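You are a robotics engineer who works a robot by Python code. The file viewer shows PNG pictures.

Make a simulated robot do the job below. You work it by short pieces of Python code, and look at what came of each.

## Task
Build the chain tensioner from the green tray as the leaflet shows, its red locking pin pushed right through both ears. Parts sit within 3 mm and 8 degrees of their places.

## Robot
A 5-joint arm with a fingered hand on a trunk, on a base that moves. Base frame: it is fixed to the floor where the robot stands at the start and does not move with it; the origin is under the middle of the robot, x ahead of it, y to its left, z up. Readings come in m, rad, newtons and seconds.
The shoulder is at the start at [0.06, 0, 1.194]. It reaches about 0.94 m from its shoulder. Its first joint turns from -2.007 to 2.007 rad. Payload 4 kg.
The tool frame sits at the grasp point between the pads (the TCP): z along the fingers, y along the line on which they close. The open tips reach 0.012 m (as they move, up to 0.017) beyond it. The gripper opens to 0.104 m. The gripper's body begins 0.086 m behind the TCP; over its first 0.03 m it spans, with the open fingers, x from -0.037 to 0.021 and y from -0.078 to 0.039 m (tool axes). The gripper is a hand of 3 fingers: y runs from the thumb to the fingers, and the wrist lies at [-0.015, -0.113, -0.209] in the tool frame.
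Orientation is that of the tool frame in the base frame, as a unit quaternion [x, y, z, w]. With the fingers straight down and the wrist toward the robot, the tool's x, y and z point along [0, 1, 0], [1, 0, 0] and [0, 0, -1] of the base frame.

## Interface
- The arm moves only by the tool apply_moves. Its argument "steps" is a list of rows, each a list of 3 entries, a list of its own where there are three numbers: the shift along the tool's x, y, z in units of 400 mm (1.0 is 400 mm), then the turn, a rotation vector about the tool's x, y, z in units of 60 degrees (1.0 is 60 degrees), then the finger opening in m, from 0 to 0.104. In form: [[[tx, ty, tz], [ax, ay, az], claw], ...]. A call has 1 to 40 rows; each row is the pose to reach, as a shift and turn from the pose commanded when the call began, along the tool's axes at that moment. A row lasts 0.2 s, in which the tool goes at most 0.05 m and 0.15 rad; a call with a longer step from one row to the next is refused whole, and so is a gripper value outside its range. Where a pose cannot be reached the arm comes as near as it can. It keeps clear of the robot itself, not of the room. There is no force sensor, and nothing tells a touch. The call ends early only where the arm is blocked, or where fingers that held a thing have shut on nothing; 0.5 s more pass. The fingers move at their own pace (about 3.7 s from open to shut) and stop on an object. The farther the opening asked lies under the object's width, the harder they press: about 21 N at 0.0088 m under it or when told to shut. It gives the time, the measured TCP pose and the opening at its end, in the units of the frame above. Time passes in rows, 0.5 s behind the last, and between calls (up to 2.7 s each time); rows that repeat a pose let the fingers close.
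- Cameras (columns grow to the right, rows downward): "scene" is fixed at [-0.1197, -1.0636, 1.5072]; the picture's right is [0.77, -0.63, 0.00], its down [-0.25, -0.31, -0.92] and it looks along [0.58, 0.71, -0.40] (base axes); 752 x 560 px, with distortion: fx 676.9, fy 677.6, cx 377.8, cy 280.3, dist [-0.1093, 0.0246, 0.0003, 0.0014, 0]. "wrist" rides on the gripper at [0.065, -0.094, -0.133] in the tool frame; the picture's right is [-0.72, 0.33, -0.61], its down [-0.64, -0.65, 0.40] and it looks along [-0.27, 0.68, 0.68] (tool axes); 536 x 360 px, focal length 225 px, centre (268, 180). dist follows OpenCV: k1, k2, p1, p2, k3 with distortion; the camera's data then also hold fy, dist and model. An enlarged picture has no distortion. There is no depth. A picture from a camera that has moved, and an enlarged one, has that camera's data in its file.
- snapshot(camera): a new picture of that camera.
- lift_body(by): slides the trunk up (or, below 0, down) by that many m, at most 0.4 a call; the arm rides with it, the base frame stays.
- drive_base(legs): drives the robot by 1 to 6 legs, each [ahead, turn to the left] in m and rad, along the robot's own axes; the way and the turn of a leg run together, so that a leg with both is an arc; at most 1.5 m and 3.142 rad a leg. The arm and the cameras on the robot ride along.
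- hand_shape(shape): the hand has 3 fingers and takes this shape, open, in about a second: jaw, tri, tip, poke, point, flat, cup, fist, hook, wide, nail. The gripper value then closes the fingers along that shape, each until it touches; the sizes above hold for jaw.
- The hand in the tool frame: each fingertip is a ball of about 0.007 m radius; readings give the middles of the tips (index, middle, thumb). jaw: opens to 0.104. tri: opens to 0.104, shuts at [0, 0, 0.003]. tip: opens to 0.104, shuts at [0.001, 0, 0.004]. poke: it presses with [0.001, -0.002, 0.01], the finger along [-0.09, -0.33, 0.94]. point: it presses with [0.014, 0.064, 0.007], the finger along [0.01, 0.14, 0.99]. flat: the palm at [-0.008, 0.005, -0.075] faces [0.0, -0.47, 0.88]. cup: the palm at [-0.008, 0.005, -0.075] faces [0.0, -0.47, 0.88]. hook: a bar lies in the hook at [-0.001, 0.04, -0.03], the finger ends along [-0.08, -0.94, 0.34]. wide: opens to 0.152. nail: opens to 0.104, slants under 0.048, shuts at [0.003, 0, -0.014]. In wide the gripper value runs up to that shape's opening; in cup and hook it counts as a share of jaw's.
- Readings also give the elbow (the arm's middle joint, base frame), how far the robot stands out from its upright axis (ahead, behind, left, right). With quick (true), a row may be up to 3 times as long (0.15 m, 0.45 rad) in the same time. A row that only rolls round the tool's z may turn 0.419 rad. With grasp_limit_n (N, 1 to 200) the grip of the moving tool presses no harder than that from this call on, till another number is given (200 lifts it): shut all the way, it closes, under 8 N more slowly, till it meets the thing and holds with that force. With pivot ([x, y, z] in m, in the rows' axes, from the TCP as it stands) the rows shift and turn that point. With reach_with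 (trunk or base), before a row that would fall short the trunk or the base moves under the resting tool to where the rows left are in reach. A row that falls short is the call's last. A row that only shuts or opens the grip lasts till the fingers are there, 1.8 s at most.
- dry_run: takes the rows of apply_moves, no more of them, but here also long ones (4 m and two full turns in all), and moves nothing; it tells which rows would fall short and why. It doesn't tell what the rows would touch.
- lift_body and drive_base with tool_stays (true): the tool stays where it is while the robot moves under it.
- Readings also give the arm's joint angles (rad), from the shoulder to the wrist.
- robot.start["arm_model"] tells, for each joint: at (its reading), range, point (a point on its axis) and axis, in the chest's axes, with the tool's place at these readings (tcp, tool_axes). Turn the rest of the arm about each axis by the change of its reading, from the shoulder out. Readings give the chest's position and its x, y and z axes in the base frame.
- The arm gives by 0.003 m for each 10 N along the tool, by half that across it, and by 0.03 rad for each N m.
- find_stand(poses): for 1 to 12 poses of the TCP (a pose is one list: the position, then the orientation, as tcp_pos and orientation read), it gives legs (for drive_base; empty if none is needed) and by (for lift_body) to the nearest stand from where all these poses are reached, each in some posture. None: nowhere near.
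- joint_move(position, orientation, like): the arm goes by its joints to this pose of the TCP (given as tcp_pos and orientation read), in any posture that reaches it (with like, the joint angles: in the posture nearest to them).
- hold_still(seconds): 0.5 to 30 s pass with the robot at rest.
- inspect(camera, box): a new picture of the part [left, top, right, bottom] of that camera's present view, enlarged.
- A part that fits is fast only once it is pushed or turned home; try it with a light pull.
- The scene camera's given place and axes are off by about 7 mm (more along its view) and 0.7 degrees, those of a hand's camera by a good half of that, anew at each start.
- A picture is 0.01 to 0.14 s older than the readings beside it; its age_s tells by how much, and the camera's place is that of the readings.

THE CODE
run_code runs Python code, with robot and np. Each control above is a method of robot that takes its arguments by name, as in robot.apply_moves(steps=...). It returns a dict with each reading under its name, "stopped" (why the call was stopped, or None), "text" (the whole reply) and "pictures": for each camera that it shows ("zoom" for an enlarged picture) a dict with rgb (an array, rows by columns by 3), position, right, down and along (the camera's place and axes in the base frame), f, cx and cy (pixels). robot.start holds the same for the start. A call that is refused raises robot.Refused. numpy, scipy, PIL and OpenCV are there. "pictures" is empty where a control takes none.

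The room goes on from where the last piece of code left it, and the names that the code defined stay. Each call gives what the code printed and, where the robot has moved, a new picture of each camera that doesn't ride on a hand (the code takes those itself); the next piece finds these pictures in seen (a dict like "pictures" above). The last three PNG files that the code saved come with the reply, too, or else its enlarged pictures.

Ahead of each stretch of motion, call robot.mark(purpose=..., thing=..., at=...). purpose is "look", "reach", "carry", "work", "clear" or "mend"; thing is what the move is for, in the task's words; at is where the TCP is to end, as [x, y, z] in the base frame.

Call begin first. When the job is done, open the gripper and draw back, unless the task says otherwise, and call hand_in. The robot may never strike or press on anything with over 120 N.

Request:
begin()

```text
The code runs in /workdir/runs/start0.
clock: 0.0
tcp_pos: [0.218, -0.3503, 1.2032]
orientation: [0.982, 0.187, 0.003, -0.001]
gripper_width: 0.1035
shape: jaw
fingertips: [[0.0067, 0.0582, 0.0024], [-0.0103, 0.0594, 0.0041], [0.0002, -0.0589, 0.0024]]
joint angles: [1.187, -0.302, 0.0, 2.314, 0.0, 0.485, 0.01]
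elbow: [0.0342, 0.0621, 1.5296]
trunk travel left (down, up): [-0.707, 0.283]
robot x, y, heading: [0.0002, -0.0043, -0.002]
stands out: [0.286, 0.286, 0.326, 0.429]
chest position: [-0.0, 0.0003, 1.1935]
chest axes: [[1.0, 0.0, 0.0], [0.0, 1.0, 0.0], [0.0, 0.0, 1.0]]
at 0 s; pictures: scene
```

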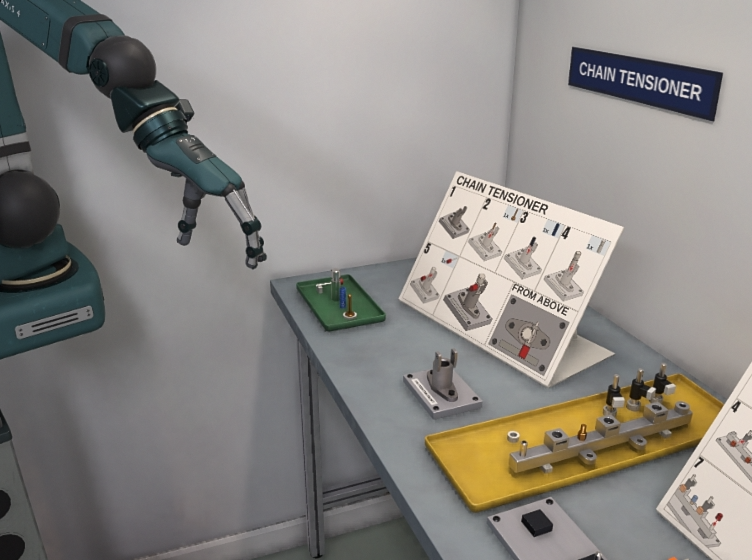

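```python
from PIL import Image
print(robot.start.keys())
print(robot.start['text'])
print(robot.start['arm_model'])
def save(p,name):
    Image.fromarray(np.asarray(p['rgb']).astype(np.uint8)).save(name)
r=robot.inspect(camera='scene',box=[390,160,640,390]); zl=r['pictures']['zoom']; save(zl,'leaf.png'); print({k:v for k,v in zl.items() if k!='rgb'}, zl['rgb'].shape)
r=robot.inspect(camera='scene',box=[285,255,395,340]); zt=r['pictures']['zoom']; save(zt,'tray.png')
r=robot.inspect(camera='scene',box=[390,335,500,425]); zb=r['pictures']['zoom']; save(zb,'body.png')
```

```text
dict_keys(['stopped', 'text', 'clock', 'tcp_pos', 'orientation', 'gripper_width', 'shape', 'fingertips', 'joint angles', 'elbow', 'trunk travel left (down, up)', 'robot x, y, heading', 'stands out', 'chest position', 'chest axes', 'pictures', 'arm_model'])
clock: 0.0
tcp_pos: [0.218, -0.3503, 1.2032]
orientation: [0.982, 0.187, 0.003, -0.001]
gripper_width: 0.1035
shape: jaw
fingertips: [[0.0067, 0.0582, 0.0024], [-0.0103, 0.0594, 0.0041], [0.0002, -0.0589, 0.0024]]
joint angles: [1.187, -0.302, 0.0, 2.314, 0.0, 0.485, 0.01]
elbow: [0.0342, 0.0621, 1.5296]
trunk travel left (down, up): [-0.707, 0.283]
robot x, y, heading: [0.0002, -0.0043, -0.002]
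stands out: [0.286, 0.286, 0.326, 0.429]
chest position: [-0.0, 0.0003, 1.1935]
chest axes: [[1.0, 0.0, 0.0], [0.0, 1.0, 0.0], [0.0, 0.0, 1.0]]
{'at': [1.18735, -0.30281, 0.0, 2.31396, 0.0, 0.48468, 0.01047], 'range': [[-1.95477, 1.95477], [-0.31416, 2.70526], [0.0, 0.0], [0.03491, 2.56563], [0.0, 0.0], [-2.00713, 2.00713], [-3.00197, 3.00197]], 'point': [[0.06, 0.0, -0.0999], [0.06, 0.0, 0.0001], [0.0487, 0.0281, 0.0972], [0.0355, 0.0607, 0.3351], [0.0799, -0.0493, 0.3206], [0.1615, -0.2516, 0.2177], [0.1773, -0.2906, 0.1618]], 'axis': [[0.0, 0.0, -1.0], [0.9274, 0.3742, 0.0], [0.0, 0.0, 0.0], [0.9274, 0.3742, 0.0], [0.0, 0.0, 0.0], [0.9274, 0.3742, 0.0], [0.2251, -0.558, -0.7987]], 'slides': [False, False, False, False, False, False, False], 'tcp': [0.2183, -0.3511, 0.0086], 'tool_axes': [[0.9304, 0.3664, 0.0063], [0.3664, -0.9305, -0.0002], [0.0058, 0.0025, -1.0]]}
{'position': array([-0.1197, -1.0636,  1.5072]), 'right': array([ 0.7739, -0.6333,  0.    ]), 'down': array([-0.2526, -0.3087, -0.917 ]), 'along': array([ 0.5807,  0.7097, -0.3989]), 'f': 1621.7, 'cx': 41.4, 'cy': 293.5, 'age_s': 0.09} (561, 752, 3)
at 0 s; pictures: leaf.png, tray.png, body.png
```

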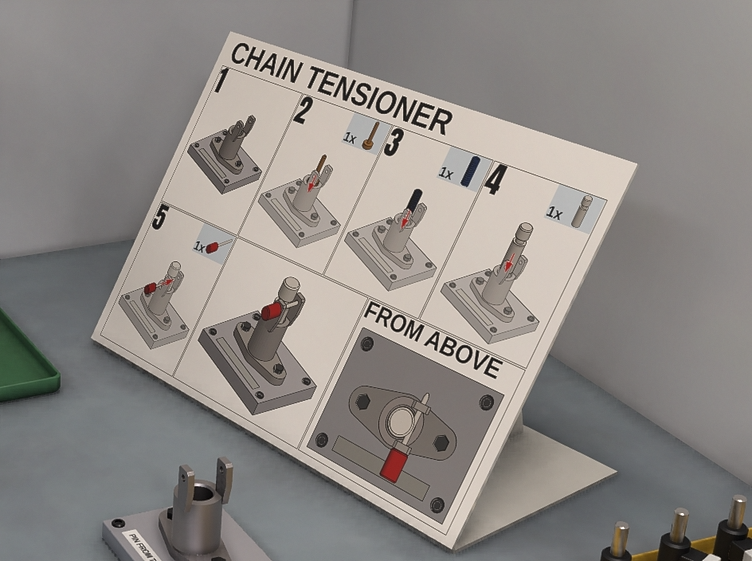

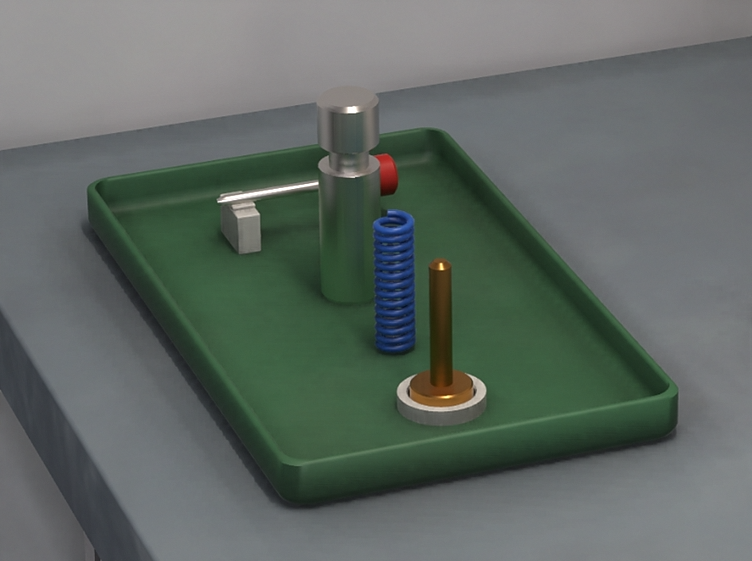

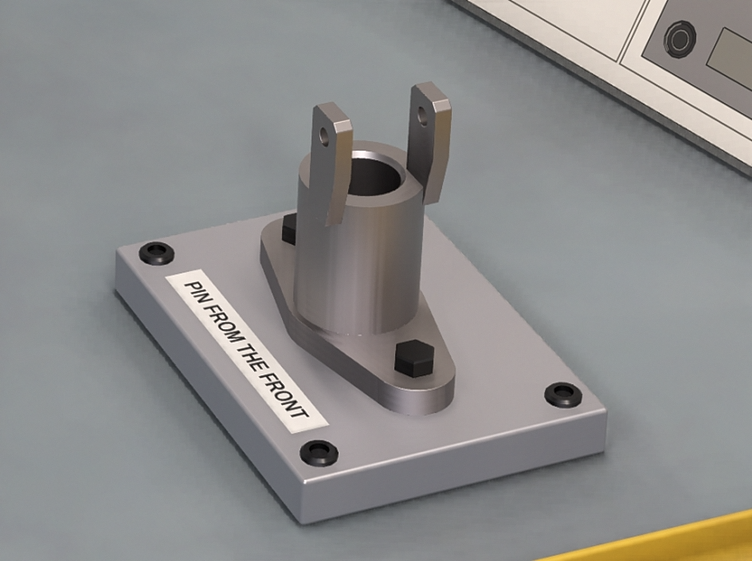

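```python
def zoom(cam,box,name=None):
    p=robot.inspect(camera=cam,box=list(box))['pictures']['zoom']
    if name: save(p,name)
    return p
a=zoom('scene',[435,180,545,270],'l1.png')
b=zoom('scene',[505,205,625,310],'l2.png')
c=zoom('scene',[400,240,510,340],'l3.png')
```

```text
at 0 s; pictures: l1.png, l2.png, l3.png
```

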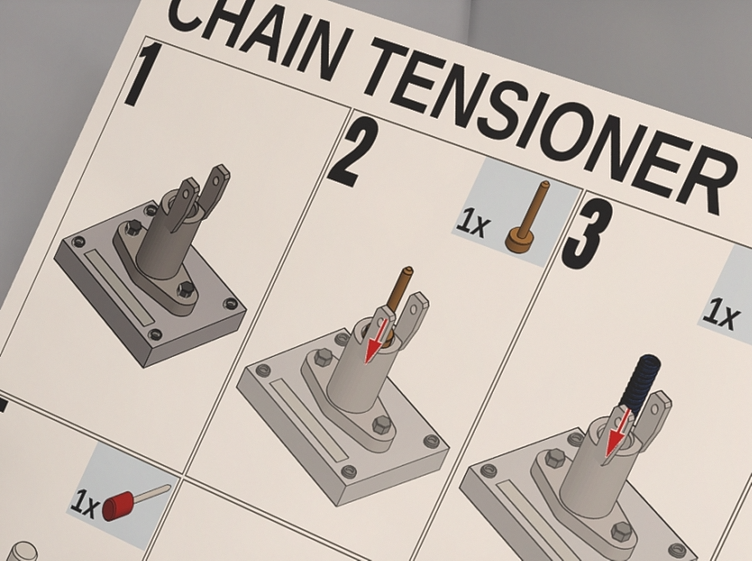

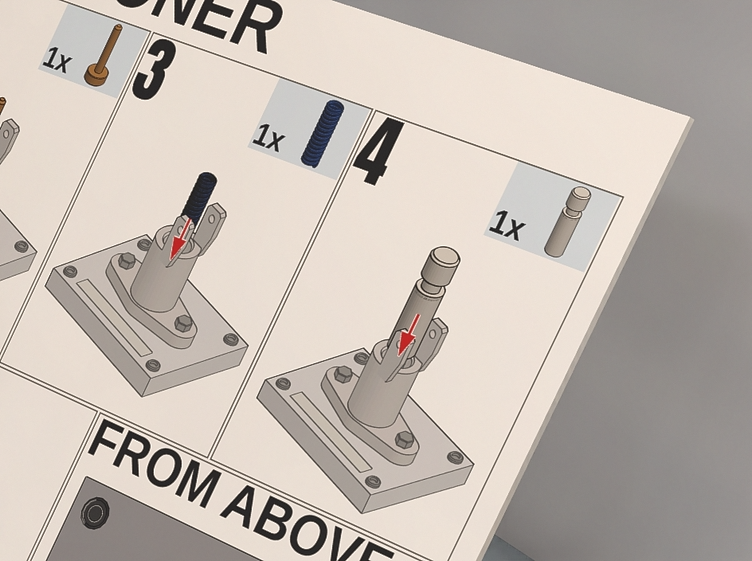

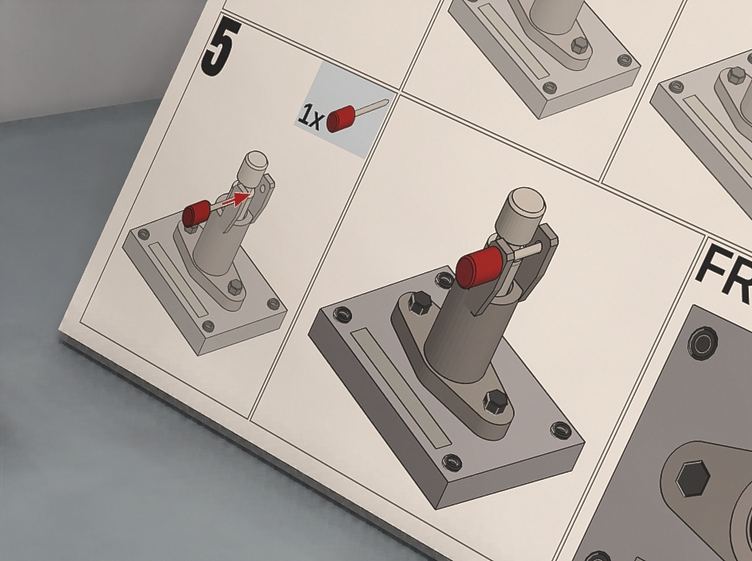

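```python
d=zoom('scene',[485,280,585,380],'l4.png')
w0=robot.snapshot(camera='wrist')['pictures']['wrist']; save(w0,'w0.png'); print({k:v for k,v in w0.items() if k!='rgb'})
s0=robot.start['pictures']['scene']; print({k:v for k,v in s0.items() if k!='rgb'})
e=zoom('scene',[90,70,300,280],'hand.png')
```

```text
{'position': array([ 0.2444, -0.2407,  1.3362]), 'right': array([-0.5527, -0.5687,  0.6093]), 'down': array([-0.8334,  0.3727, -0.4081]), 'along': array([ 0.005 , -0.7333, -0.6799]), 'f': 224.8, 'cx': 268.0, 'cy': 180.0, 'age_s': 0.099}
{'position': array([-0.1197, -1.0636,  1.5072]), 'right': array([ 0.7739, -0.6333,  0.    ]), 'down': array([-0.2526, -0.3087, -0.917 ]), 'along': array([ 0.5807,  0.7097, -0.3989]), 'f': 676.9, 'cx': 377.8, 'cy': 280.3, 'fy': 677.6, 'dist': array([-0.1093,  0.0246,  0.0003,  0.0014,  0.    ]), 'model': 'radial', 'age_s': 0.09}
at 0 s; pictures: l4.png, w0.png, hand.png
```

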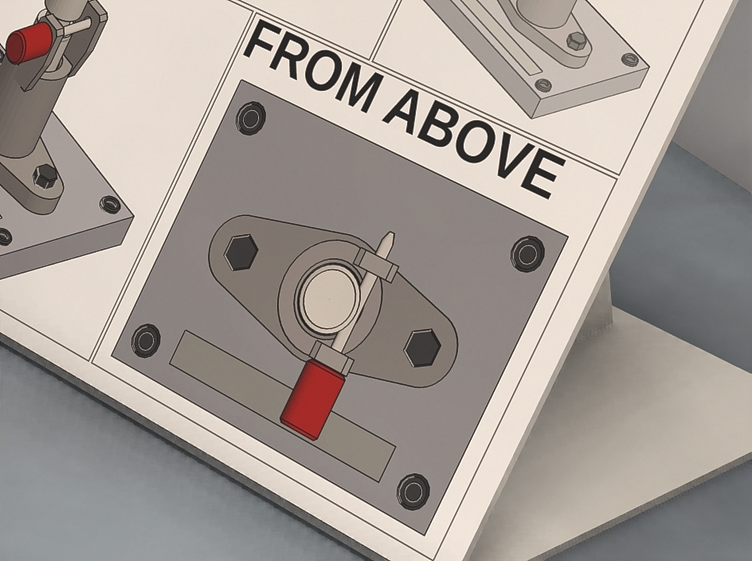

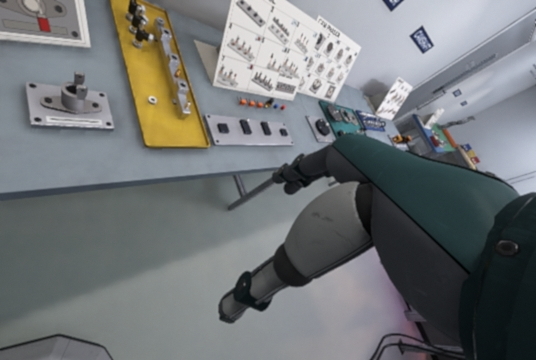

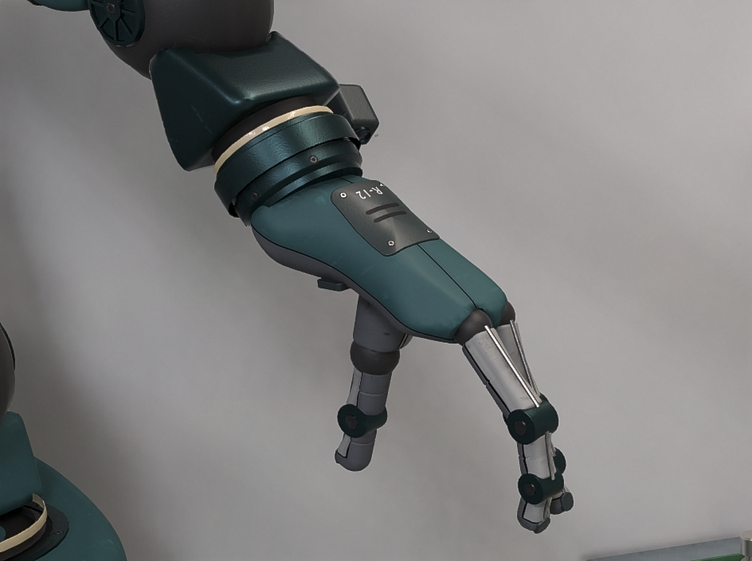

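```python
wb=zoom('wrist',[15,60,125,140],'wb.png'); print({k:v for k,v in wb.items() if k!='rgb'}, wb['rgb'].shape)
print({k:v for k,v in zb.items() if k!='rgb'})
print({k:v for k,v in zt.items() if k!='rgb'})
zb2=zoom('scene',[420,342,470,382],'zb2.png'); print({k:v for k,v in zb2.items() if k!='rgb'})
zt2=zoom('scene',[310,265,370,322],'zt2.png'); print({k:v for k,v in zt2.items() if k!='rgb'})
```

```text
{'position': array([ 0.2444, -0.2407,  1.3362]), 'right': array([-0.5527, -0.5687,  0.6093]), 'down': array([-0.8334,  0.3727, -0.4081]), 'along': array([ 0.005 , -0.7333, -0.6799]), 'f': 1011.6, 'cx': 1159.0, 'cy': 540.0, 'age_s': 0.099} (360, 536, 3)
{'position': array([-0.1197, -1.0636,  1.5072]), 'right': array([ 0.7739, -0.6333,  0.    ]), 'down': array([-0.2526, -0.3087, -0.917 ]), 'along': array([ 0.5807,  0.7097, -0.3989]), 'f': 4173.5, 'cx': -41.3, 'cy': -337.4, 'age_s': 0.09}
{'position': array([-0.1197, -1.0636,  1.5072]), 'right': array([ 0.7739, -0.6333,  0.    ]), 'down': array([-0.2526, -0.3087, -0.917 ]), 'along': array([ 0.5807,  0.7097, -0.3989]), 'f': 4460.1, 'cx': 626.2, 'cy': 166.7, 'age_s': 0.09}
{'position': array([-0.1197, -1.0636,  1.5072]), 'right': array([ 0.7739, -0.6333,  0.    ]), 'down': array([-0.2526, -0.3087, -0.917 ]), 'along': array([ 0.5807,  0.7097, -0.3989]), 'f': 9436.6, 'cx': -563.9, 'cy': -860.8, 'age_s': 0.09}
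{'position': array([-0.1197, -1.0636,  1.5072]), 'right': array([ 0.7739, -0.6333,  0.    ]), 'down': array([-0.2526, -0.3087, -0.917 ]), 'along': array([ 0.5807,  0.7097, -0.3989]), 'f': 6650.4, 'cx': 747.8, 'cy': 150.5, 'age_s': 0.09}
at 0 s; pictures: wb.png, zb2.png, zt2.png
```

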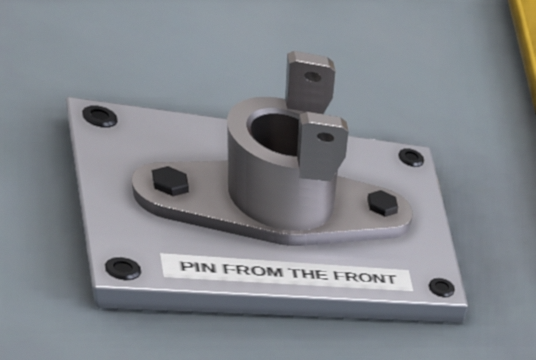

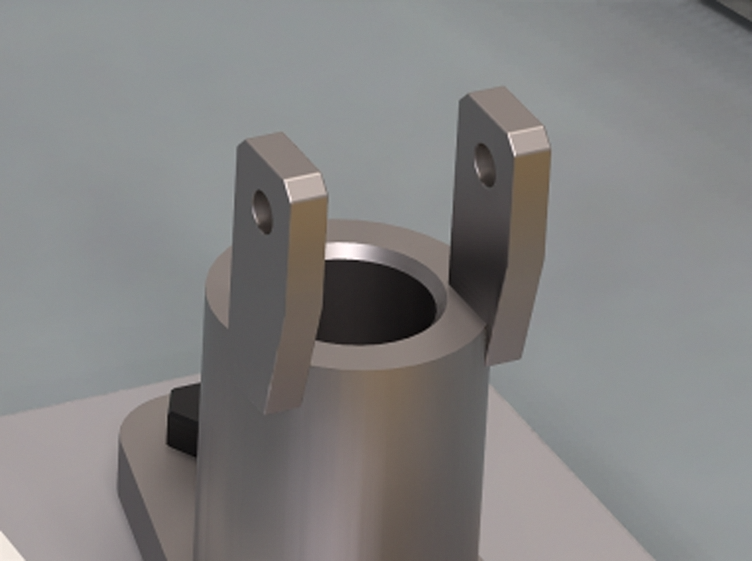

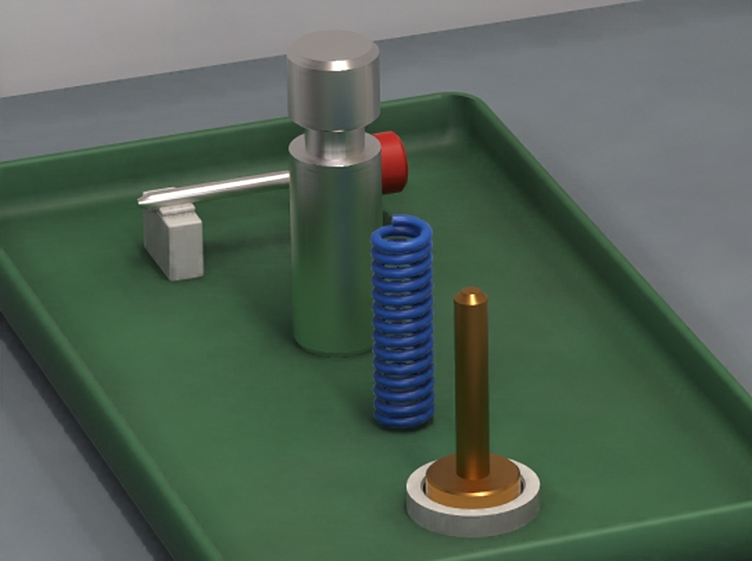

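```python
from scipy.spatial.transform import Rotation as Rot
from scipy.optimize import least_squares
import cv2
np.set_printoptions(precision=4,suppress=True,linewidth=160)
def ray(p,u,v):
    d=np.array(p['right'])*(u-p['cx'])/p['f']+np.array(p['down'])*(v-p['cy'])/p['f']+np.array(p['along'])
    return np.array(p['position']),d/np.linalg.norm(d)
def tri(rs):
    A=np.zeros((3,3));b=np.zeros(3)
    for o,d in rs:
        M=np.eye(3)-np.outer(d,d);A+=M;b+=M@o
    X=np.linalg.solve(A,b)
    return X,[np.linalg.norm(np.cross(X-o,d)) for o,d in rs]
def onz(p,u,v,z):
    o,d=ray(p,u,v);return o+d*(z-o[2])/d[2]
def proj(p,X):
    q=np.asarray(X)-p['position']
    z=q@p['along']
    return np.stack([p['cx']+p['f']*(q@p['right'])/z,p['cy']+p['f']*(q@p['down'])/z],-1)
pairs={'scrFL':((156,250),(122,267)),'scrFR':((318,450),(442,286)),'scrBR':((563,392),(411,156)),
'cFL':((116,249),(93,287)),'cFR':((305,482),(467,305)),'cBR':((606,409),(429,148)),'cFRb':((302,524),(462,324)),
'holeF':((323,136),(325,137)),'holeB':((422,116),(313,77)),'bore':((367,171),(279,131))}
for k,(a,b) in pairs.items():
    X,e=tri([ray(zb,*a),ray(wb,*b)]);print(k,X,np.round(e,4))
```

```text
scrFL [ 0.5416 -0.3343  0.9   ] [0.0054 0.0054]
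scrFR [ 0.514  -0.4278  0.8963] [0.0049 0.0049]
scrBR [ 0.5814 -0.449   0.8953] [0.0058 0.0058]
cFL [ 0.5362 -0.3241  0.8979] [0.0051 0.0051]
cFR [ 0.5044 -0.4333  0.8939] [0.0048 0.0048]
cBR [ 0.5867 -0.4592  0.893 ] [0.006 0.006]
cFRb [ 0.5039 -0.4327  0.8807] [0.0053 0.0053]
holeF [ 0.5432 -0.3952  0.9616] [0.0061 0.0061]
holeB [ 0.5702 -0.404   0.9611] [0.0065 0.0065]
bore [ 0.5638 -0.3909  0.941 ] [0.0067 0.0067]
at 0 s; pictures: none, as the robot has not moved
```

```python
zT=0.876
for k,(u,v) in dict(cFRb=(302,524),cBRb=(605,450),cFLb=(115,290)).items(): print(k,onz(zb,u,v,zT))
def height(p,u,v,xy):
    o,d=ray(p,u,v); t=((np.array(xy[:2])-o[:2])@d[:2])/(d[:2]@d[:2]); return o+d*t, t/p['f']*(d@p['along'])
g=onz(zt2,473,508,zT+0.003);print('guide',g,height(zt2,470,292,g),height(zt2,473,475,g),height(zt2,473,486,g))
s=onz(zt2,404,416,zT+0.003);print('spring',s,height(zt2,401,228,s))
pl=onz(zt2,338,335,zT+0.003);print('pl',pl,height(zt2,333,46,pl),height(zt2,334,112,pl),height(zt2,335,146,pl))
rs=onz(zt2,173,262,zT+0.003);print('rest',rs,height(zt2,170,196,rs))
for k,(u,v) in dict(a=(88,182),b=(440,125),c=(682,395),d=(285,470)).items(): print(k,onz(zt,u,v,zT+0.014))
def und(p,u,v):
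    K=np.array([[p['f'],0,p['cx']],[0,p['fy'],p['cy']],[0,0,1]])
    x=cv2.undistortPoints(np.array([[[u,v]]],float),K,p['dist'])[0,0]
    return x[0]*p['f']+p['cx'],x[1]*p['f']+p['cy']
for k,(u,v) in dict(tc=(271,280),te=(442,558),te2=(350,418),tb=(415,259),tback=(590,305),tback2=(720,400),lfL=(399,299),lfR=(548,386),lfback=(614,353),y1=(425,440),y2=(472,512),y3=(680,378)).items(): print(k,onz(s0,*und(s0,u,v),zT))
```

```text
cFRb [ 0.5159 -0.4263  0.876 ]
cBRb [ 0.6009 -0.4528  0.876 ]
cFLb [ 0.5526 -0.3115  0.876 ]
guide [ 0.6304 -0.0554  0.879 ] (array([ 0.6305, -0.0556,  0.9291]), np.float64(0.00020775615811116006)) (array([ 0.6305, -0.0555,  0.8867]), np.float64(0.00021029634765940033)) (array([ 0.6304, -0.0555,  0.8842]), np.float64(0.000210450725119703))
spring [ 0.6457 -0.0104  0.879 ] (array([ 0.6459, -0.0106,  0.9237]), np.float64(0.00021422106732504366))
pl [0.659  0.0321 0.879 ] (array([0.6595, 0.0318, 0.9487]), np.float64(0.0002184354910475835)) (array([0.6594, 0.0319, 0.933 ]), np.float64(0.00021937424787805542)) (array([0.6594, 0.0319, 0.9249]), np.float64(0.00021986217551491811))
rest [0.653  0.0877 0.879 ] (array([0.6529, 0.0878, 0.8955]), np.float64(0.00022702810177401404))
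a [0.6271 0.1416 0.89  ]
b [0.7512 0.105  0.89  ]
c [ 0.6797 -0.114   0.89  ]
d [ 0.5551 -0.0772  0.89  ]
tc [0.6062 0.2196 0.876 ]
te [ 0.3242 -0.644   0.876 ]
te2 [ 0.4157 -0.339   0.876 ]
tb [0.9569 0.1041 0.876 ]
tback [ 1.0713 -0.3372  0.876 ]
tback2 [ 0.9263 -0.7021  0.876 ]
lfL [ 0.77   -0.0498  0.876 ]
lfR [ 0.7369 -0.4819  0.876 ]
lfback [ 0.927 -0.491  0.876]
y1 [ 0.4692 -0.4572  0.876 ]
y2 [ 0.4105 -0.6116  0.876 ]
y3 [ 0.94   -0.6202  0.876 ]
at 0 s; pictures: none, as the robot has not moved
```

```python
import time
print([m for m in dir(robot) if not m.startswith('_')])
for k,(u,v) in dict(w1=(330,540),w2=(400,524),w3=(250,557)).items():
    X=onz(s0,*und(s0,u,v),0);print(k,X,X[0]*.309+X[1]*.951)
src=np.float32([(241,80),(568,236),(425,535),(111,356)])
S=6;Wp,Hp=120,90
dst=np.float32([(15,10),(15+Wp*S,10),(15+Wp*S,10+Hp*S),(15,10+Hp*S)])
Hm=cv2.getPerspectiveTransform(src,dst)
Image.fromarray(cv2.warpPerspective(np.asarray(d['rgb']).astype(np.uint8),Hm,(750,560),flags=cv2.INTER_CUBIC)).save('top.png')
h1=zoom('scene',[225,200,285,275],'h1.png');h2=zoom('scene',[160,180,220,255],'h2.png')
print(h1['f'],h2['f'])
print(robot.dry_run(steps=[[[0,0.1,0],[0,0,0],0.1],[[0.1,0.1,0],[0,0,0],0.1]])['text'])
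```

```text
['Refused', 'start']
w1 [0.7304 0.2021 0.    ] 0.4178607181603987
w2 [0.9371 0.1206 0.    ] 0.4042927691270604
w3 [ 0.5078  0.2921 -0.    ] 0.4347161179401519
5025.1 4980.4
would fall short: row 2 (row 2: the arm can't take that pose from this posture; short by 0.023 m and 0.017 rad; no clear posture reaches the last pose from here; it does with the tool turned by [0.489, 0.192, 0.0] rad about the base axes; with reach_with the robot looks for a place from which the rows are in reach)
fingertips at the last pose, as now bent (base frame): [[0.297, -0.425, 1.2], [0.282, -0.433, 1.199], [0.249, -0.319, 1.201]]
at 0 s; pictures: scene, top.png, h1.png, h2.png
```

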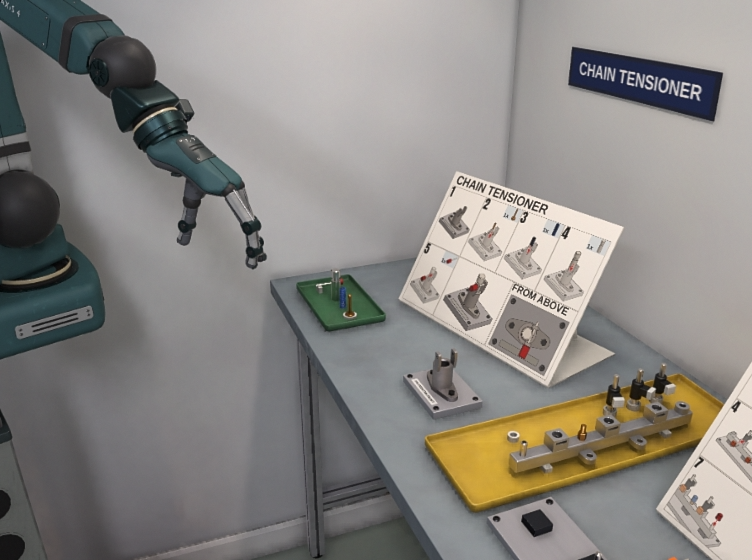

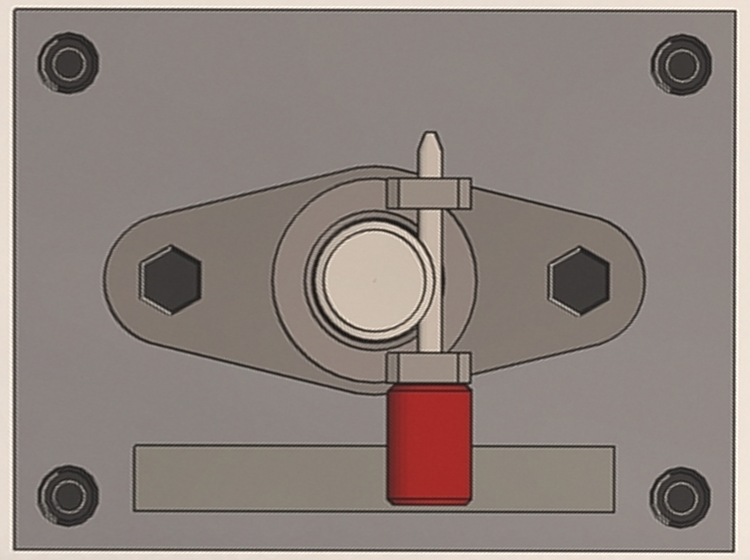

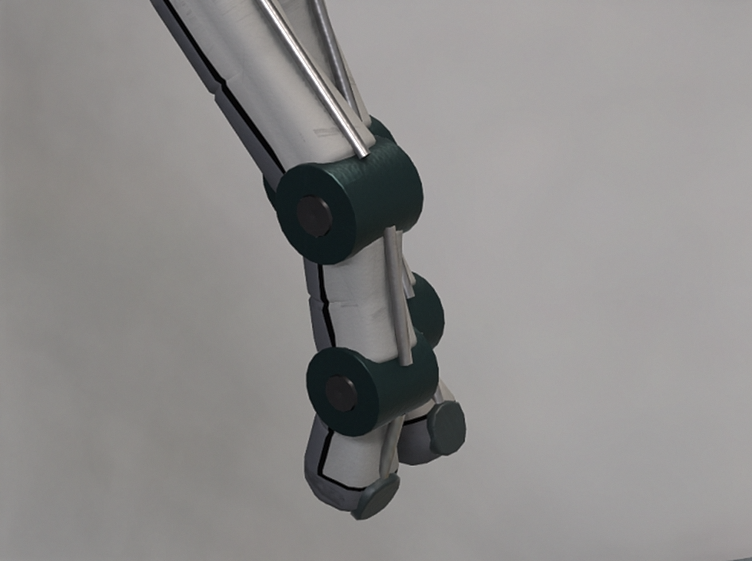

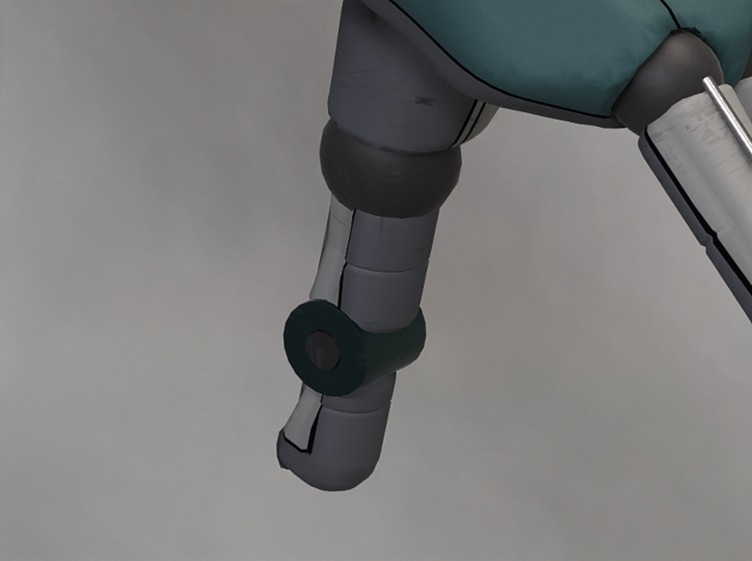

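```python
import re,json
am=robot.start['arm_model']
Rt0=np.array(am['tool_axes']).T; U_,_,V_=np.linalg.svd(Rt0); Rt0=U_@V_
A_t=Rt0.T@np.array(am['axis'][6]); A_t/=np.linalg.norm(A_t)
W_t=Rt0.T@(np.array(am['point'][5])-np.array(am['tcp']))
print(A_t,W_t, Rt0.T@(np.array(am['point'][6])-np.array(am['tcp'])))
SH=np.array([0.06,0.0])
RD=np.array([[0,1,0],[1,0,0],[0,0,-1.]]).T
TILT=np.arctan2(A_t[1],A_t[2]); A_t=np.array([0,np.sin(TILT),np.cos(TILT)])
def Rz(a): return Rot.from_rotvec([0,0,a]).as_matrix()
def Ry(a): return Rot.from_rotvec([0,a,0]).as_matrix()
def orient(P,pit=0.0,roll=0.0,ret=False):
    # pit: 0 = fingers straight down, TILT = roll axis vertical
    R0=Ry(pit)@RD@Rot.from_rotvec(A_t*roll).as_matrix()
    w=R0@W_t
    dv=np.array(P[:2])-SH; r=np.linalg.norm(dv)
    az=np.arctan2(dv[1],dv[0])+np.arcsin(w[1]/r)
    return (Rz(az)@R0,az) if ret else Rz(az)@R0
R_,az=orient(np.array(am['tcp']),0,am['at'][6],True);print(az,Rot.from_matrix(R_.T@Rt0).as_rotvec())
last=robot.start
print({k:last[k] for k in ['tcp_pos','orientation','joint angles']})
def dry_tips(sh):
    r=robot.dry_run(steps=[[[float(x)/0.4 for x in sh],[0,0,0],0.05]])
    m=re.search(r'base frame\): (\[\[.*\]\])',r['text'])
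    return np.array(json.loads(m.group(1))),r
t,r=dry_tips([0,0,0]);print(r.keys(),t)
def cmd_pose():
    cols=[];cs=[]
    for i in range(3):
        e=np.zeros(3);e[i]=3.0
        a,_=dry_tips(e);b,_=dry_tips(-e)
        cols.append((a-b).mean(0)/6);cs.append((a+b).mean(0)/2)
    R=np.array(cols).T;U,_,V=np.linalg.svd(R);R=U@V
    return np.mean(cs,0)-R@np.mean(last['fingertips'],0),R
Pc,Rc=cmd_pose();print(Pc,Rc.T, Rot.from_matrix(Rc.T@Rt0).as_rotvec())
```

```text
[-0.      0.6018  0.7986] [-0.0151 -0.1134 -0.2092] [-0.015  -0.0713 -0.1533]
-1.1873277697512987 [ 0.0002  0.     -0.    ]
{'tcp_pos': [0.218, -0.3503, 1.2032], 'orientation': [0.982, 0.187, 0.003, -0.001], 'joint angles': [1.187, -0.302, 0.0, 2.314, 0.0, 0.485, 0.01]}
dict_keys(['stopped', 'text', 'every row is in reach', 'fingertips at the last pose, as now bent (base frame)', 'pictures']) [[ 0.245 -0.403  1.2  ]
 [ 0.23  -0.41   1.199]
 [ 0.197 -0.296  1.201]]
Traceback (most recent call last):
  File "code8", line 36, in <module>
    Pc,Rc=cmd_pose();print(Pc,Rc.T, Rot.from_matrix(Rc.T@Rt0).as_rotvec())
          ~~~~~~~~^^
  File "code8", line 32, in cmd_pose
    a,_=dry_tips(e);b,_=dry_tips(-e)
        ~~~~~~~~^^^
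  File "code8", line 24, in dry_tips
    r=robot.dry_run(steps=[[[float(x)/0.4 for x in sh],[0,0,0],0.05]])
Refused: 7.5 is not a number from -3.75 to 3.75
at 0 s; pictures: scene
```

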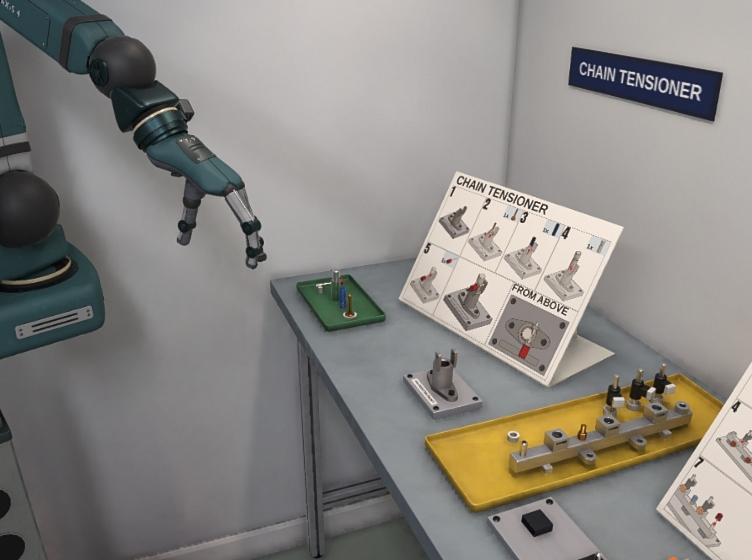

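```python
def cmd_pose():
    cols=[];cs=[]
    for i in range(3):
        e=np.zeros(3);e[i]=1.4
        a,_=dry_tips(e);b,_=dry_tips(-e)
        cols.append((a-b).mean(0)/2.8);cs.append((a+b).mean(0)/2)
    R=np.array(cols).T;U,_,V=np.linalg.svd(R);R=U@V
    return np.mean(cs,0)-R@np.mean(last['fingertips'],0),R
t0=time.time()
Pc,Rc=cmd_pose();print(Pc,Rc.T, Rot.from_matrix(Rc.T@Rt0).as_rotvec(),time.time()-t0)
def pose_of(r): return np.array(r['tcp_pos']),Rot.from_quat(r['orientation']).as_matrix()
P,R=pose_of(last)
def camR(p): 
    M=np.array([p['right'],p['down'],p['along']]).T;U,_,V=np.linalg.svd(M);return U@V
print(R.T@(w0['position']-P),(R.T@camR(w0)).T)
tipsW=P+np.array(last['fingertips'])@R.T
print(proj(h1,tipsW),proj(h2,tipsW),proj(w0,tipsW))
wf=zoom('wrist',[260,140,340,205],'wf.png');wt=zoom('wrist',[205,265,285,330],'wt.png')
print(proj(wf,tipsW),proj(wt,tipsW),wf['f'],wt['f'])
```

```text
[ 0.2178 -0.351   1.203 ] [[ 0.9304  0.3664  0.0063]
 [ 0.3664 -0.9305 -0.0001]
 [ 0.0058  0.0024 -1.    ]] [ 0.0001 -0.      0.    ] 2.4777441024780273
[ 0.0657 -0.0923 -0.1325] [[-0.7191  0.3252 -0.6141]
 [-0.6406 -0.6526  0.4046]
 [-0.2691  0.6844  0.6776]]
[[ 441.3343  503.0567]
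 [ 380.9356  551.0448]
 [-134.1656  387.1724]] [[930.2119 651.8217]
 [870.3505 699.3829]
 [359.8314 536.9683]] [[277.1077 173.7262]
 [288.8287 185.1063]
 [225.5863 307.3053]]
[[ 141.2408  186.7541]
 [ 206.1545  249.7798]
 [-144.0982  926.5493]] [[ 445.8408 -505.5459]
 [ 510.7545 -442.5202]
 [ 160.5018  234.2493]] 1245.0 1245.0
at 0 s; pictures: scene, wf.png, wt.png
```

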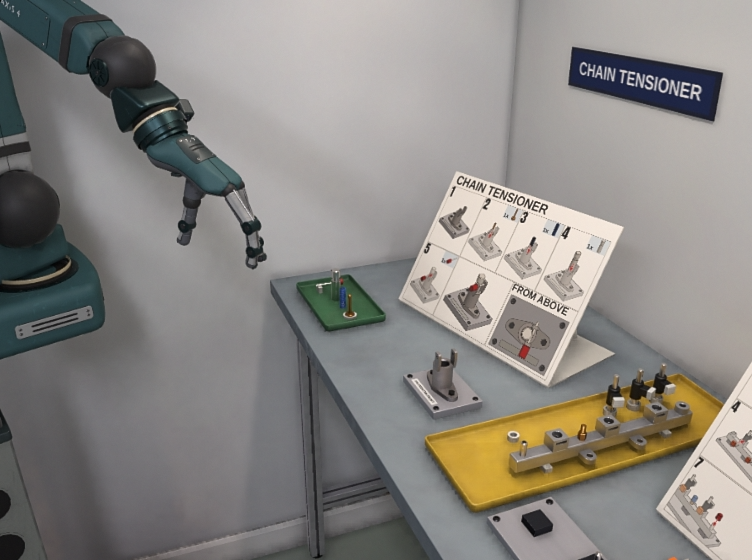

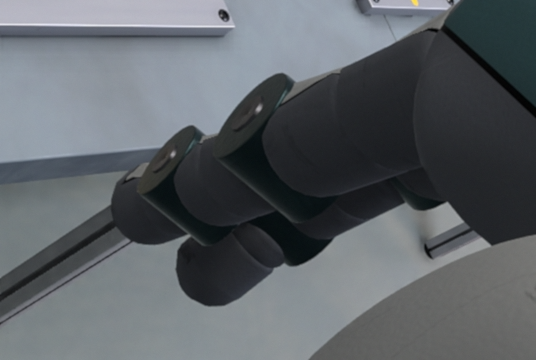

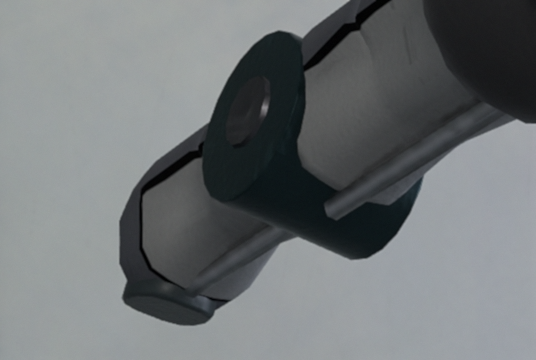

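```python
from scipy.interpolate import BSpline
state=dict(P=Pc.copy(),R=Rc.copy(),pit=0.0,roll=am['at'][6],g=0.1035)
def path(ctrl,n=None,vmax=0.04,wmax=0.12,nmin=3):
    # ctrl: list of (x,y,z,pit,roll); clamped B-spline from the present pose
    C=np.array([list(state['P'])+[state['pit'],state['roll']]]+[list(c) for c in ctrl],float)
    k=min(2,len(C)-1); m=len(C)
    kn=np.r_[[0]*k,np.linspace(0,1,m-k+1),[1]*k]
    sp=BSpline(kn,C,k); tt=np.linspace(0,1,400); Q=sp(tt)
    Rs=[orient(q[:3],q[3],q[4]) for q in Q]
    ds=[max(np.linalg.norm(Q[i+1,:3]-Q[i,:3])/vmax,Rot.from_matrix(Rs[i].T@Rs[i+1]).magnitude()/wmax,1e-9) for i in range(len(Q)-1)]
    s=np.r_[0,np.cumsum(ds)]
    if n is None: n=max(nmin,int(np.ceil(s[-1]+2.5)))
    ramp=min(3.0,n/2); tm=np.arange(n)+0.5
    v=np.minimum(1,np.minimum(tm,n-tm)/ramp); ss=np.cumsum(v)/v.sum()*s[-1]
    return sp(np.interp(ss,s,tt))
def rows_of(Q,gs):
    rows=[]
    for q,g in zip(Q,gs):
        R=orient(q[:3],q[3],q[4])
        sh=state['R'].T@(q[:3]-state['P'])/0.4
        rv=Rot.from_matrix(state['R'].T@R).as_rotvec()/(np.pi/3)
        rows.append([[float(x) for x in sh],[float(x) for x in rv],float(g)])
    return rows
log=[]
def show(r):
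    P,R=pose_of(r)
    print('stopped',r['stopped'],'t',r['clock'],'tcp',P,'err mm',np.round((P-state['P'])*1e3,1),'rot err',np.round(Rot.from_matrix(R@state['R'].T).as_rotvec(),4),'w',r['gripper_width'])
    print(' tips',r['fingertips'],'q',r['joint angles'],'chest',r['chest position'])
def run(Q,gs,dry=False,**kw):
    global last
    rows=rows_of(Q,gs)
    if dry: print(len(rows),robot.dry_run(steps=rows)['text']);return
    r=robot.apply_moves(steps=rows,**kw); last=r
    q=Q[-1]; state.update(P=np.array(q[:3]),R=orient(q[:3],q[3],q[4]),pit=q[3],roll=q[4],g=gs[-1])
    log.append((dict(state),{k:v for k,v in r.items() if k!='pictures'})); show(r)
    return r
def go(ctrl,g=None,dry=False,n=None,vmax=0.04,wmax=0.12,nmin=3,**kw):
    Q=path(ctrl,n,vmax,wmax,nmin)
    gs=[state['g'] if g is None else g]*len(Q)
    return run(Q,gs,dry,**kw)
camP_t=np.array([0.065,-0.094,-0.133]); camR_t=Rc.T@camR(w0)
def fake_cam(P,pit=0,roll=0):
    R=orient(P,pit,roll);M=R@camR_t
    return dict(position=np.array(P)+R@camP_t,right=M[:,0],down=M[:,1],along=M[:,2],f=224.8,cx=268,cy=180)
pts=np.array([[0.57,-0.385,0.93],[0.63,-0.055,0.9],[0.646,-0.01,0.9],[0.659,0.032,0.92],[0.653,0.088,0.895],[0.70,0.075,0.895]])
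for P in [(0.45,-0.17,1.08),(0.52,-0.12,1.05),(0.56,-0.09,1.03),(0.63,-0.055,0.96)]:
    print(P,np.round(proj(fake_cam(P),pts)).tolist())
go([(0.38,-0.24,1.13,0,0),(0.53,-0.12,1.04,0,0)],g=0.035,dry=True)
for c in [(0.63,-0.055,0.92,0,0),(0.57,-0.385,0.97,0,0),(0.70,0.075,0.89,TILT,-1.12),(0.70,0.075,0.89,TILT,1.12),(0.50,-0.37,0.95,TILT,1.2)]:
    print(c,orient(c[:3],c[3],c[4]).T.round(2).tolist());go([c],dry=True)
```

```text
(0.45, -0.17, 1.08) [[304.0, 207.0], [123.0, 122.0], [89.0, 99.0], [53.0, 65.0], [-12.0, 56.0], [25.0, 41.0]]
(0.52, -0.12, 1.05) [[343.0, 267.0], [170.0, 164.0], [141.0, 139.0], [113.0, 105.0], [54.0, 94.0], [90.0, 79.0]]
(0.56, -0.09, 1.03) [[369.0, 311.0], [191.0, 192.0], [163.0, 165.0], [138.0, 130.0], [80.0, 116.0], [117.0, 100.0]]
(0.63, -0.055, 0.96) [[445.0, 409.0], [225.0, 242.0], [191.0, 204.0], [163.0, 157.0], [86.0, 135.0], [137.0, 115.0]]
14 every row is in reach
fingertips at the last pose, as now bent (base frame): [[0.588, -0.13, 1.037], [0.584, -0.147, 1.036], [0.474, -0.104, 1.038]]
(0.63, -0.055, 0.92, 0, 0) [[0.12, 0.99, 0.0], [0.99, -0.12, 0.0], [0.0, 0.0, -1.0]]
18 every row is in reach
fingertips at the last pose, as now bent (base frame): [[0.689, -0.056, 0.917], [0.688, -0.073, 0.916], [0.572, -0.048, 0.918]]
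(0.57, -0.385, 0.97, 0, 0) [[0.62, 0.78, 0.0], [0.78, -0.62, 0.0], [0.0, 0.0, -1.0]]
14 every row is in reach
fingertips at the last pose, as now bent (base frame): [[0.62, -0.416, 0.967], [0.61, -0.43, 0.966], [0.524, -0.348, 0.968]]
(0.7, 0.075, 0.89, np.float64(0.6458097531587011), -1.12) [[-0.96, 0.29, -0.0], [0.23, 0.76, -0.6], [-0.17, -0.58, -0.8]]
24 every row is in reach
fingertips at the last pose, as now bent (base frame): [[0.708, 0.119, 0.853], [0.724, 0.115, 0.851], [0.686, 0.029, 0.924]]
(0.7, 0.075, 0.89, np.float64(0.6458097531587011), 1.12) [[0.87, 0.49, 0.0], [0.39, -0.7, -0.6], [-0.29, 0.53, -0.8]]
21 every row is in reach
fingertips at the last pose, as now bent (base frame): [[0.727, 0.039, 0.853], [0.713, 0.031, 0.851], [0.677, 0.117, 0.924]]
(0.5, -0.37, 0.95, np.float64(0.6458097531587011), 1.2) [[0.92, -0.38, 0.0], [-0.31, -0.74, -0.6], [0.23, 0.56, -0.8]]
12 every row is in reach
fingertips at the last pose, as now bent (base frame): [[0.489, -0.413, 0.912], [0.473, -0.407, 0.911], [0.519, -0.325, 0.984]]
at 0 s; pictures: scene
```

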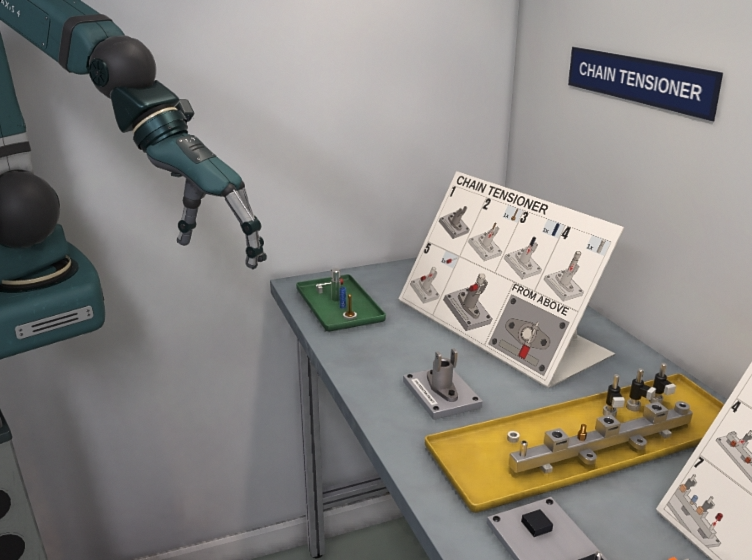

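```python
def mosaic(cam,box=None,S=4):
    W,H=(536,360) if cam=='wrist' else (752,560)
    f0,cx0,cy0=(224.8,268.,180.) if cam=='wrist' else (676.9,377.8,280.3)
    if box is None: box=[0,0,W,H]
    tw,th=W/S,H/S
    nx=max(1,int(np.ceil((box[2]-box[0]-tw)/(tw*0.92)-1e-6))+1);ny=max(1,int(np.ceil((box[3]-box[1]-th)/(th*0.92)-1e-6))+1)
    ow,oh=int((box[2]-box[0])*S),int((box[3]-box[1])*S)
    out=np.zeros((oh,ow,3),np.float32);wt=np.zeros((oh,ow),np.float32)
    F,CX,CY=f0*S,(cx0-box[0])*S,(cy0-box[1])*S
    for x in np.linspace(box[0],box[2]-tw,nx) if nx>1 else [(box[0]+box[2]-tw)/2]:
        for y in np.linspace(box[1],box[3]-th,ny) if ny>1 else [(box[1]+box[3]-th)/2]:
            x=min(max(x,0),W-tw);y=min(max(y,0),H-th)
            p=zoom(cam,[int(round(x)),int(round(y)),int(round(x+tw)),int(round(y+th))])
            k=F/p['f'];M=np.array([[k,0,CX-0.5+k*(0.5-p['cx'])],[0,k,CY-0.5+k*(0.5-p['cy'])]])
            im=np.asarray(p['rgb']).astype(np.float32);h,w=im.shape[:2]
            m=np.outer(np.minimum(np.arange(h),np.arange(h)[::-1]).clip(0,15)+.01,np.minimum(np.arange(w),np.arange(w)[::-1]).clip(0,15)+.01).astype(np.float32)
            mm=cv2.warpAffine(m,M,(ow,oh));out+=cv2.warpAffine(im,M,(ow,oh),flags=cv2.INTER_CUBIC,borderMode=cv2.BORDER_REPLICATE)*mm[...,None];wt+=mm
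    q=dict(p);q.update(rgb=(out/np.maximum(wt,1e-9)[...,None]).clip(0,255).astype(np.uint8),f=F,cx=CX,cy=CY,cam=cam,state=dict(state),read={k:v for k,v in last.items() if k not in('pictures','arm_model')})
    return q
t0=time.time()
MW={};MS={}
MW[0]=mosaic('wrist');print(time.time()-t0)
MS[0]=mosaic('scene',[140,150,752,560],S=6);print(time.time()-t0)
Image.fromarray(MW[0]['rgb']).resize((1072,720)).save('m0.png')
Image.fromarray(MS[0]['rgb']).resize((1224,820)).save('ms0.png')
```

```text
13.448586463928223
53.055542945861816
at 0 s; pictures: m0.png, ms0.png
```

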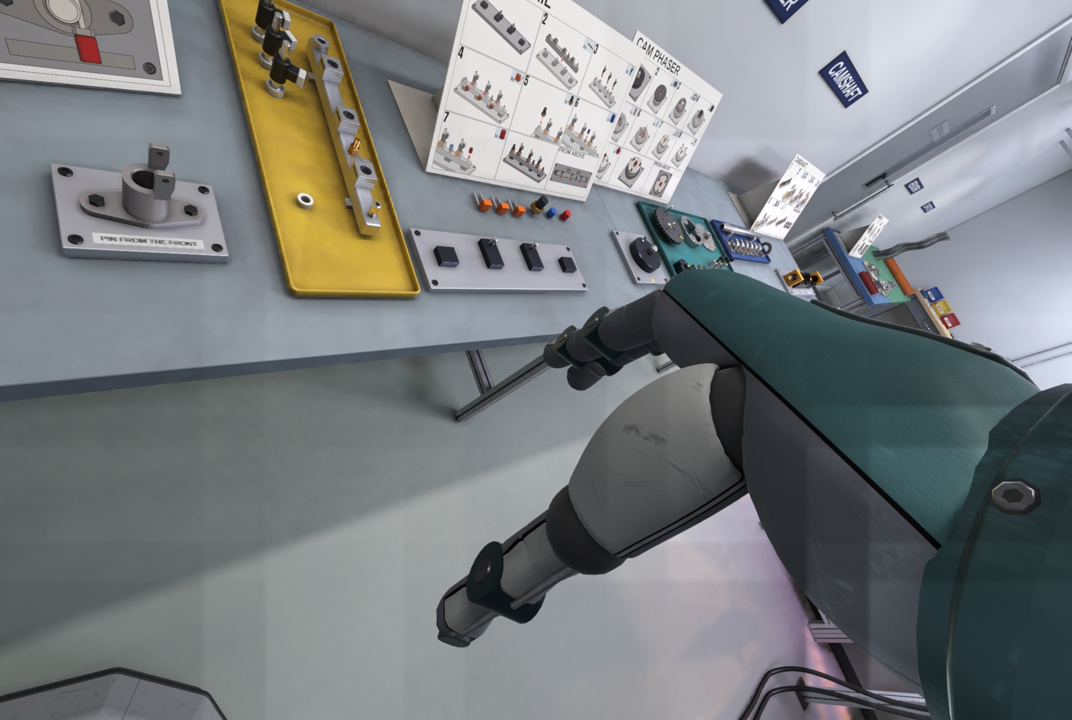

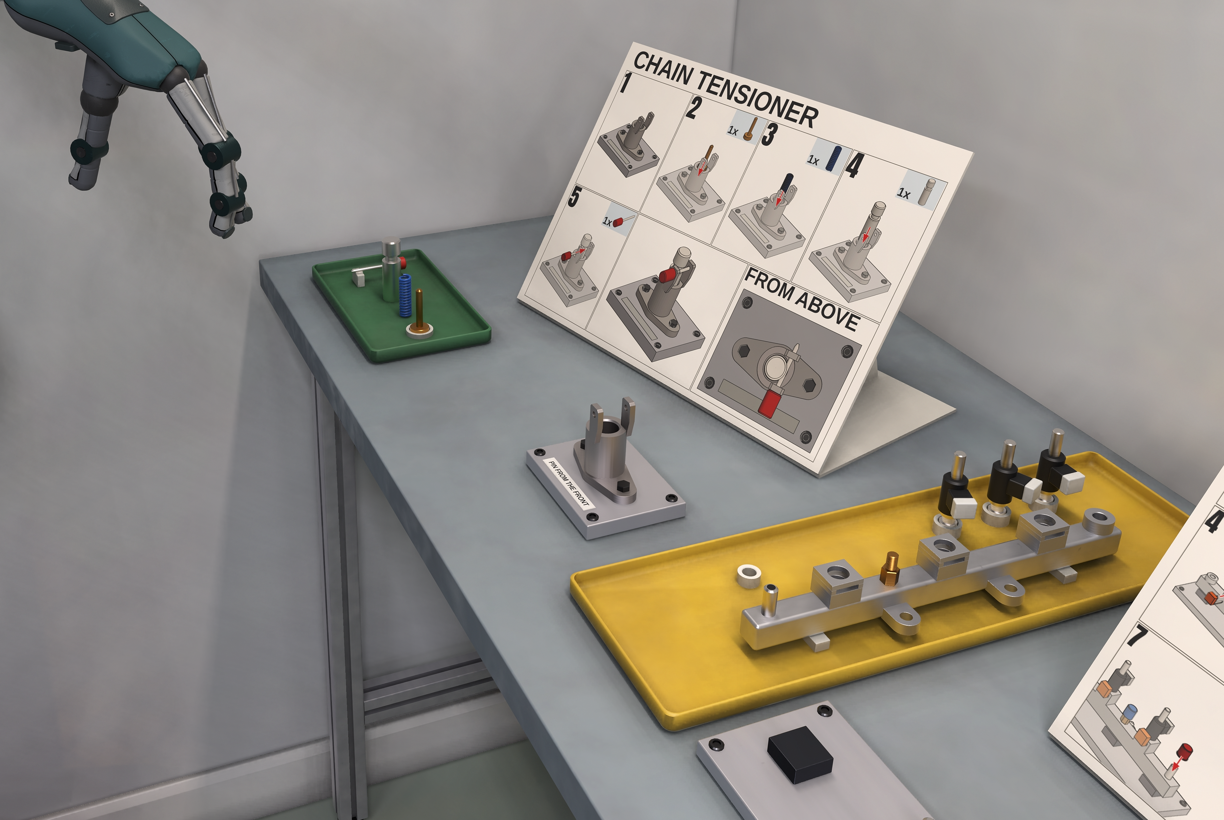

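```python
robot.mark(purpose='reach',thing='brass spring guide',at=[0.625,-0.06,0.925])
last=robot.hand_shape(shape='tip');print(last['text'])
Pc2,Rc2=cmd_pose();print(Pc2-Pc,Rot.from_matrix(Rc2.T@Rc).as_rotvec())
r=go([(0.38,-0.24,1.13,0,0),(0.50,-0.145,1.06,0,0)],g=0.035)
print(r['pictures'].keys())
MW[1]=mosaic('wrist')
Image.fromarray(MW[1]['rgb']).resize((1072,720)).save('m1.png')
Pc2,Rc2=cmd_pose();print(Pc2-state['P'],Rot.from_matrix(Rc2.T@state['R']).as_rotvec())
print(state['R'].T@(MW[1]['position']-state['P']),Rot.from_matrix(state['R'].T@camR(MW[1])@camR_t.T).as_rotvec())
```

```text
clock: 0.9
tcp_pos: [0.218, -0.3503, 1.2032]
orientation: [0.982, 0.187, 0.003, -0.001]
gripper_width: 0.1033
shape: tip
fingertips: [[0.0017, 0.058, 0.0025], [-0.0091, -0.0032, -0.0434], [0.0002, -0.0589, 0.0024]]
joint angles: [1.187, -0.304, 0.0, 2.314, 0.0, 0.485, 0.01]
elbow: [0.0342, 0.0621, 1.5296]
trunk travel left (down, up): [-0.707, 0.283]
robot x, y, heading: [0.0002, -0.0043, -0.002]
stands out: [0.286, 0.286, 0.326, 0.415]
chest position: [-0.0, 0.0003, 1.1935]
chest axes: [[1.0, 0.0, 0.0], [0.0, 1.0, 0.0], [0.0, 0.0, 1.0]]
[ 0.0003 -0.0002 -0.0001] [-0.     -0.0001 -0.    ]
stopped None t 3.8 tcp [ 0.5008 -0.1451  1.061 ] err mm [ 0.8 -0.1  1. ] rot err [ 0.0044  0.0007 -0.0017] w 0.0348
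 tips [[-0.0004, 0.0242, 0.0038], [-0.0091, -0.0038, -0.0475], [0.0009, -0.0259, 0.0029]] q [0.351, 0.182, 0.0, 2.278, 0.0, 0.038, 0.005] chest [0.0001, 0.0003, 1.1935]
dict_keys([])
[ 0.0003  0.     -0.0003] [0.     0.     0.0001]
[ 0.0642 -0.0926 -0.134 ] [0.0039 0.0032 0.005 ]
at 4 s; pictures: scene, m1.png
```

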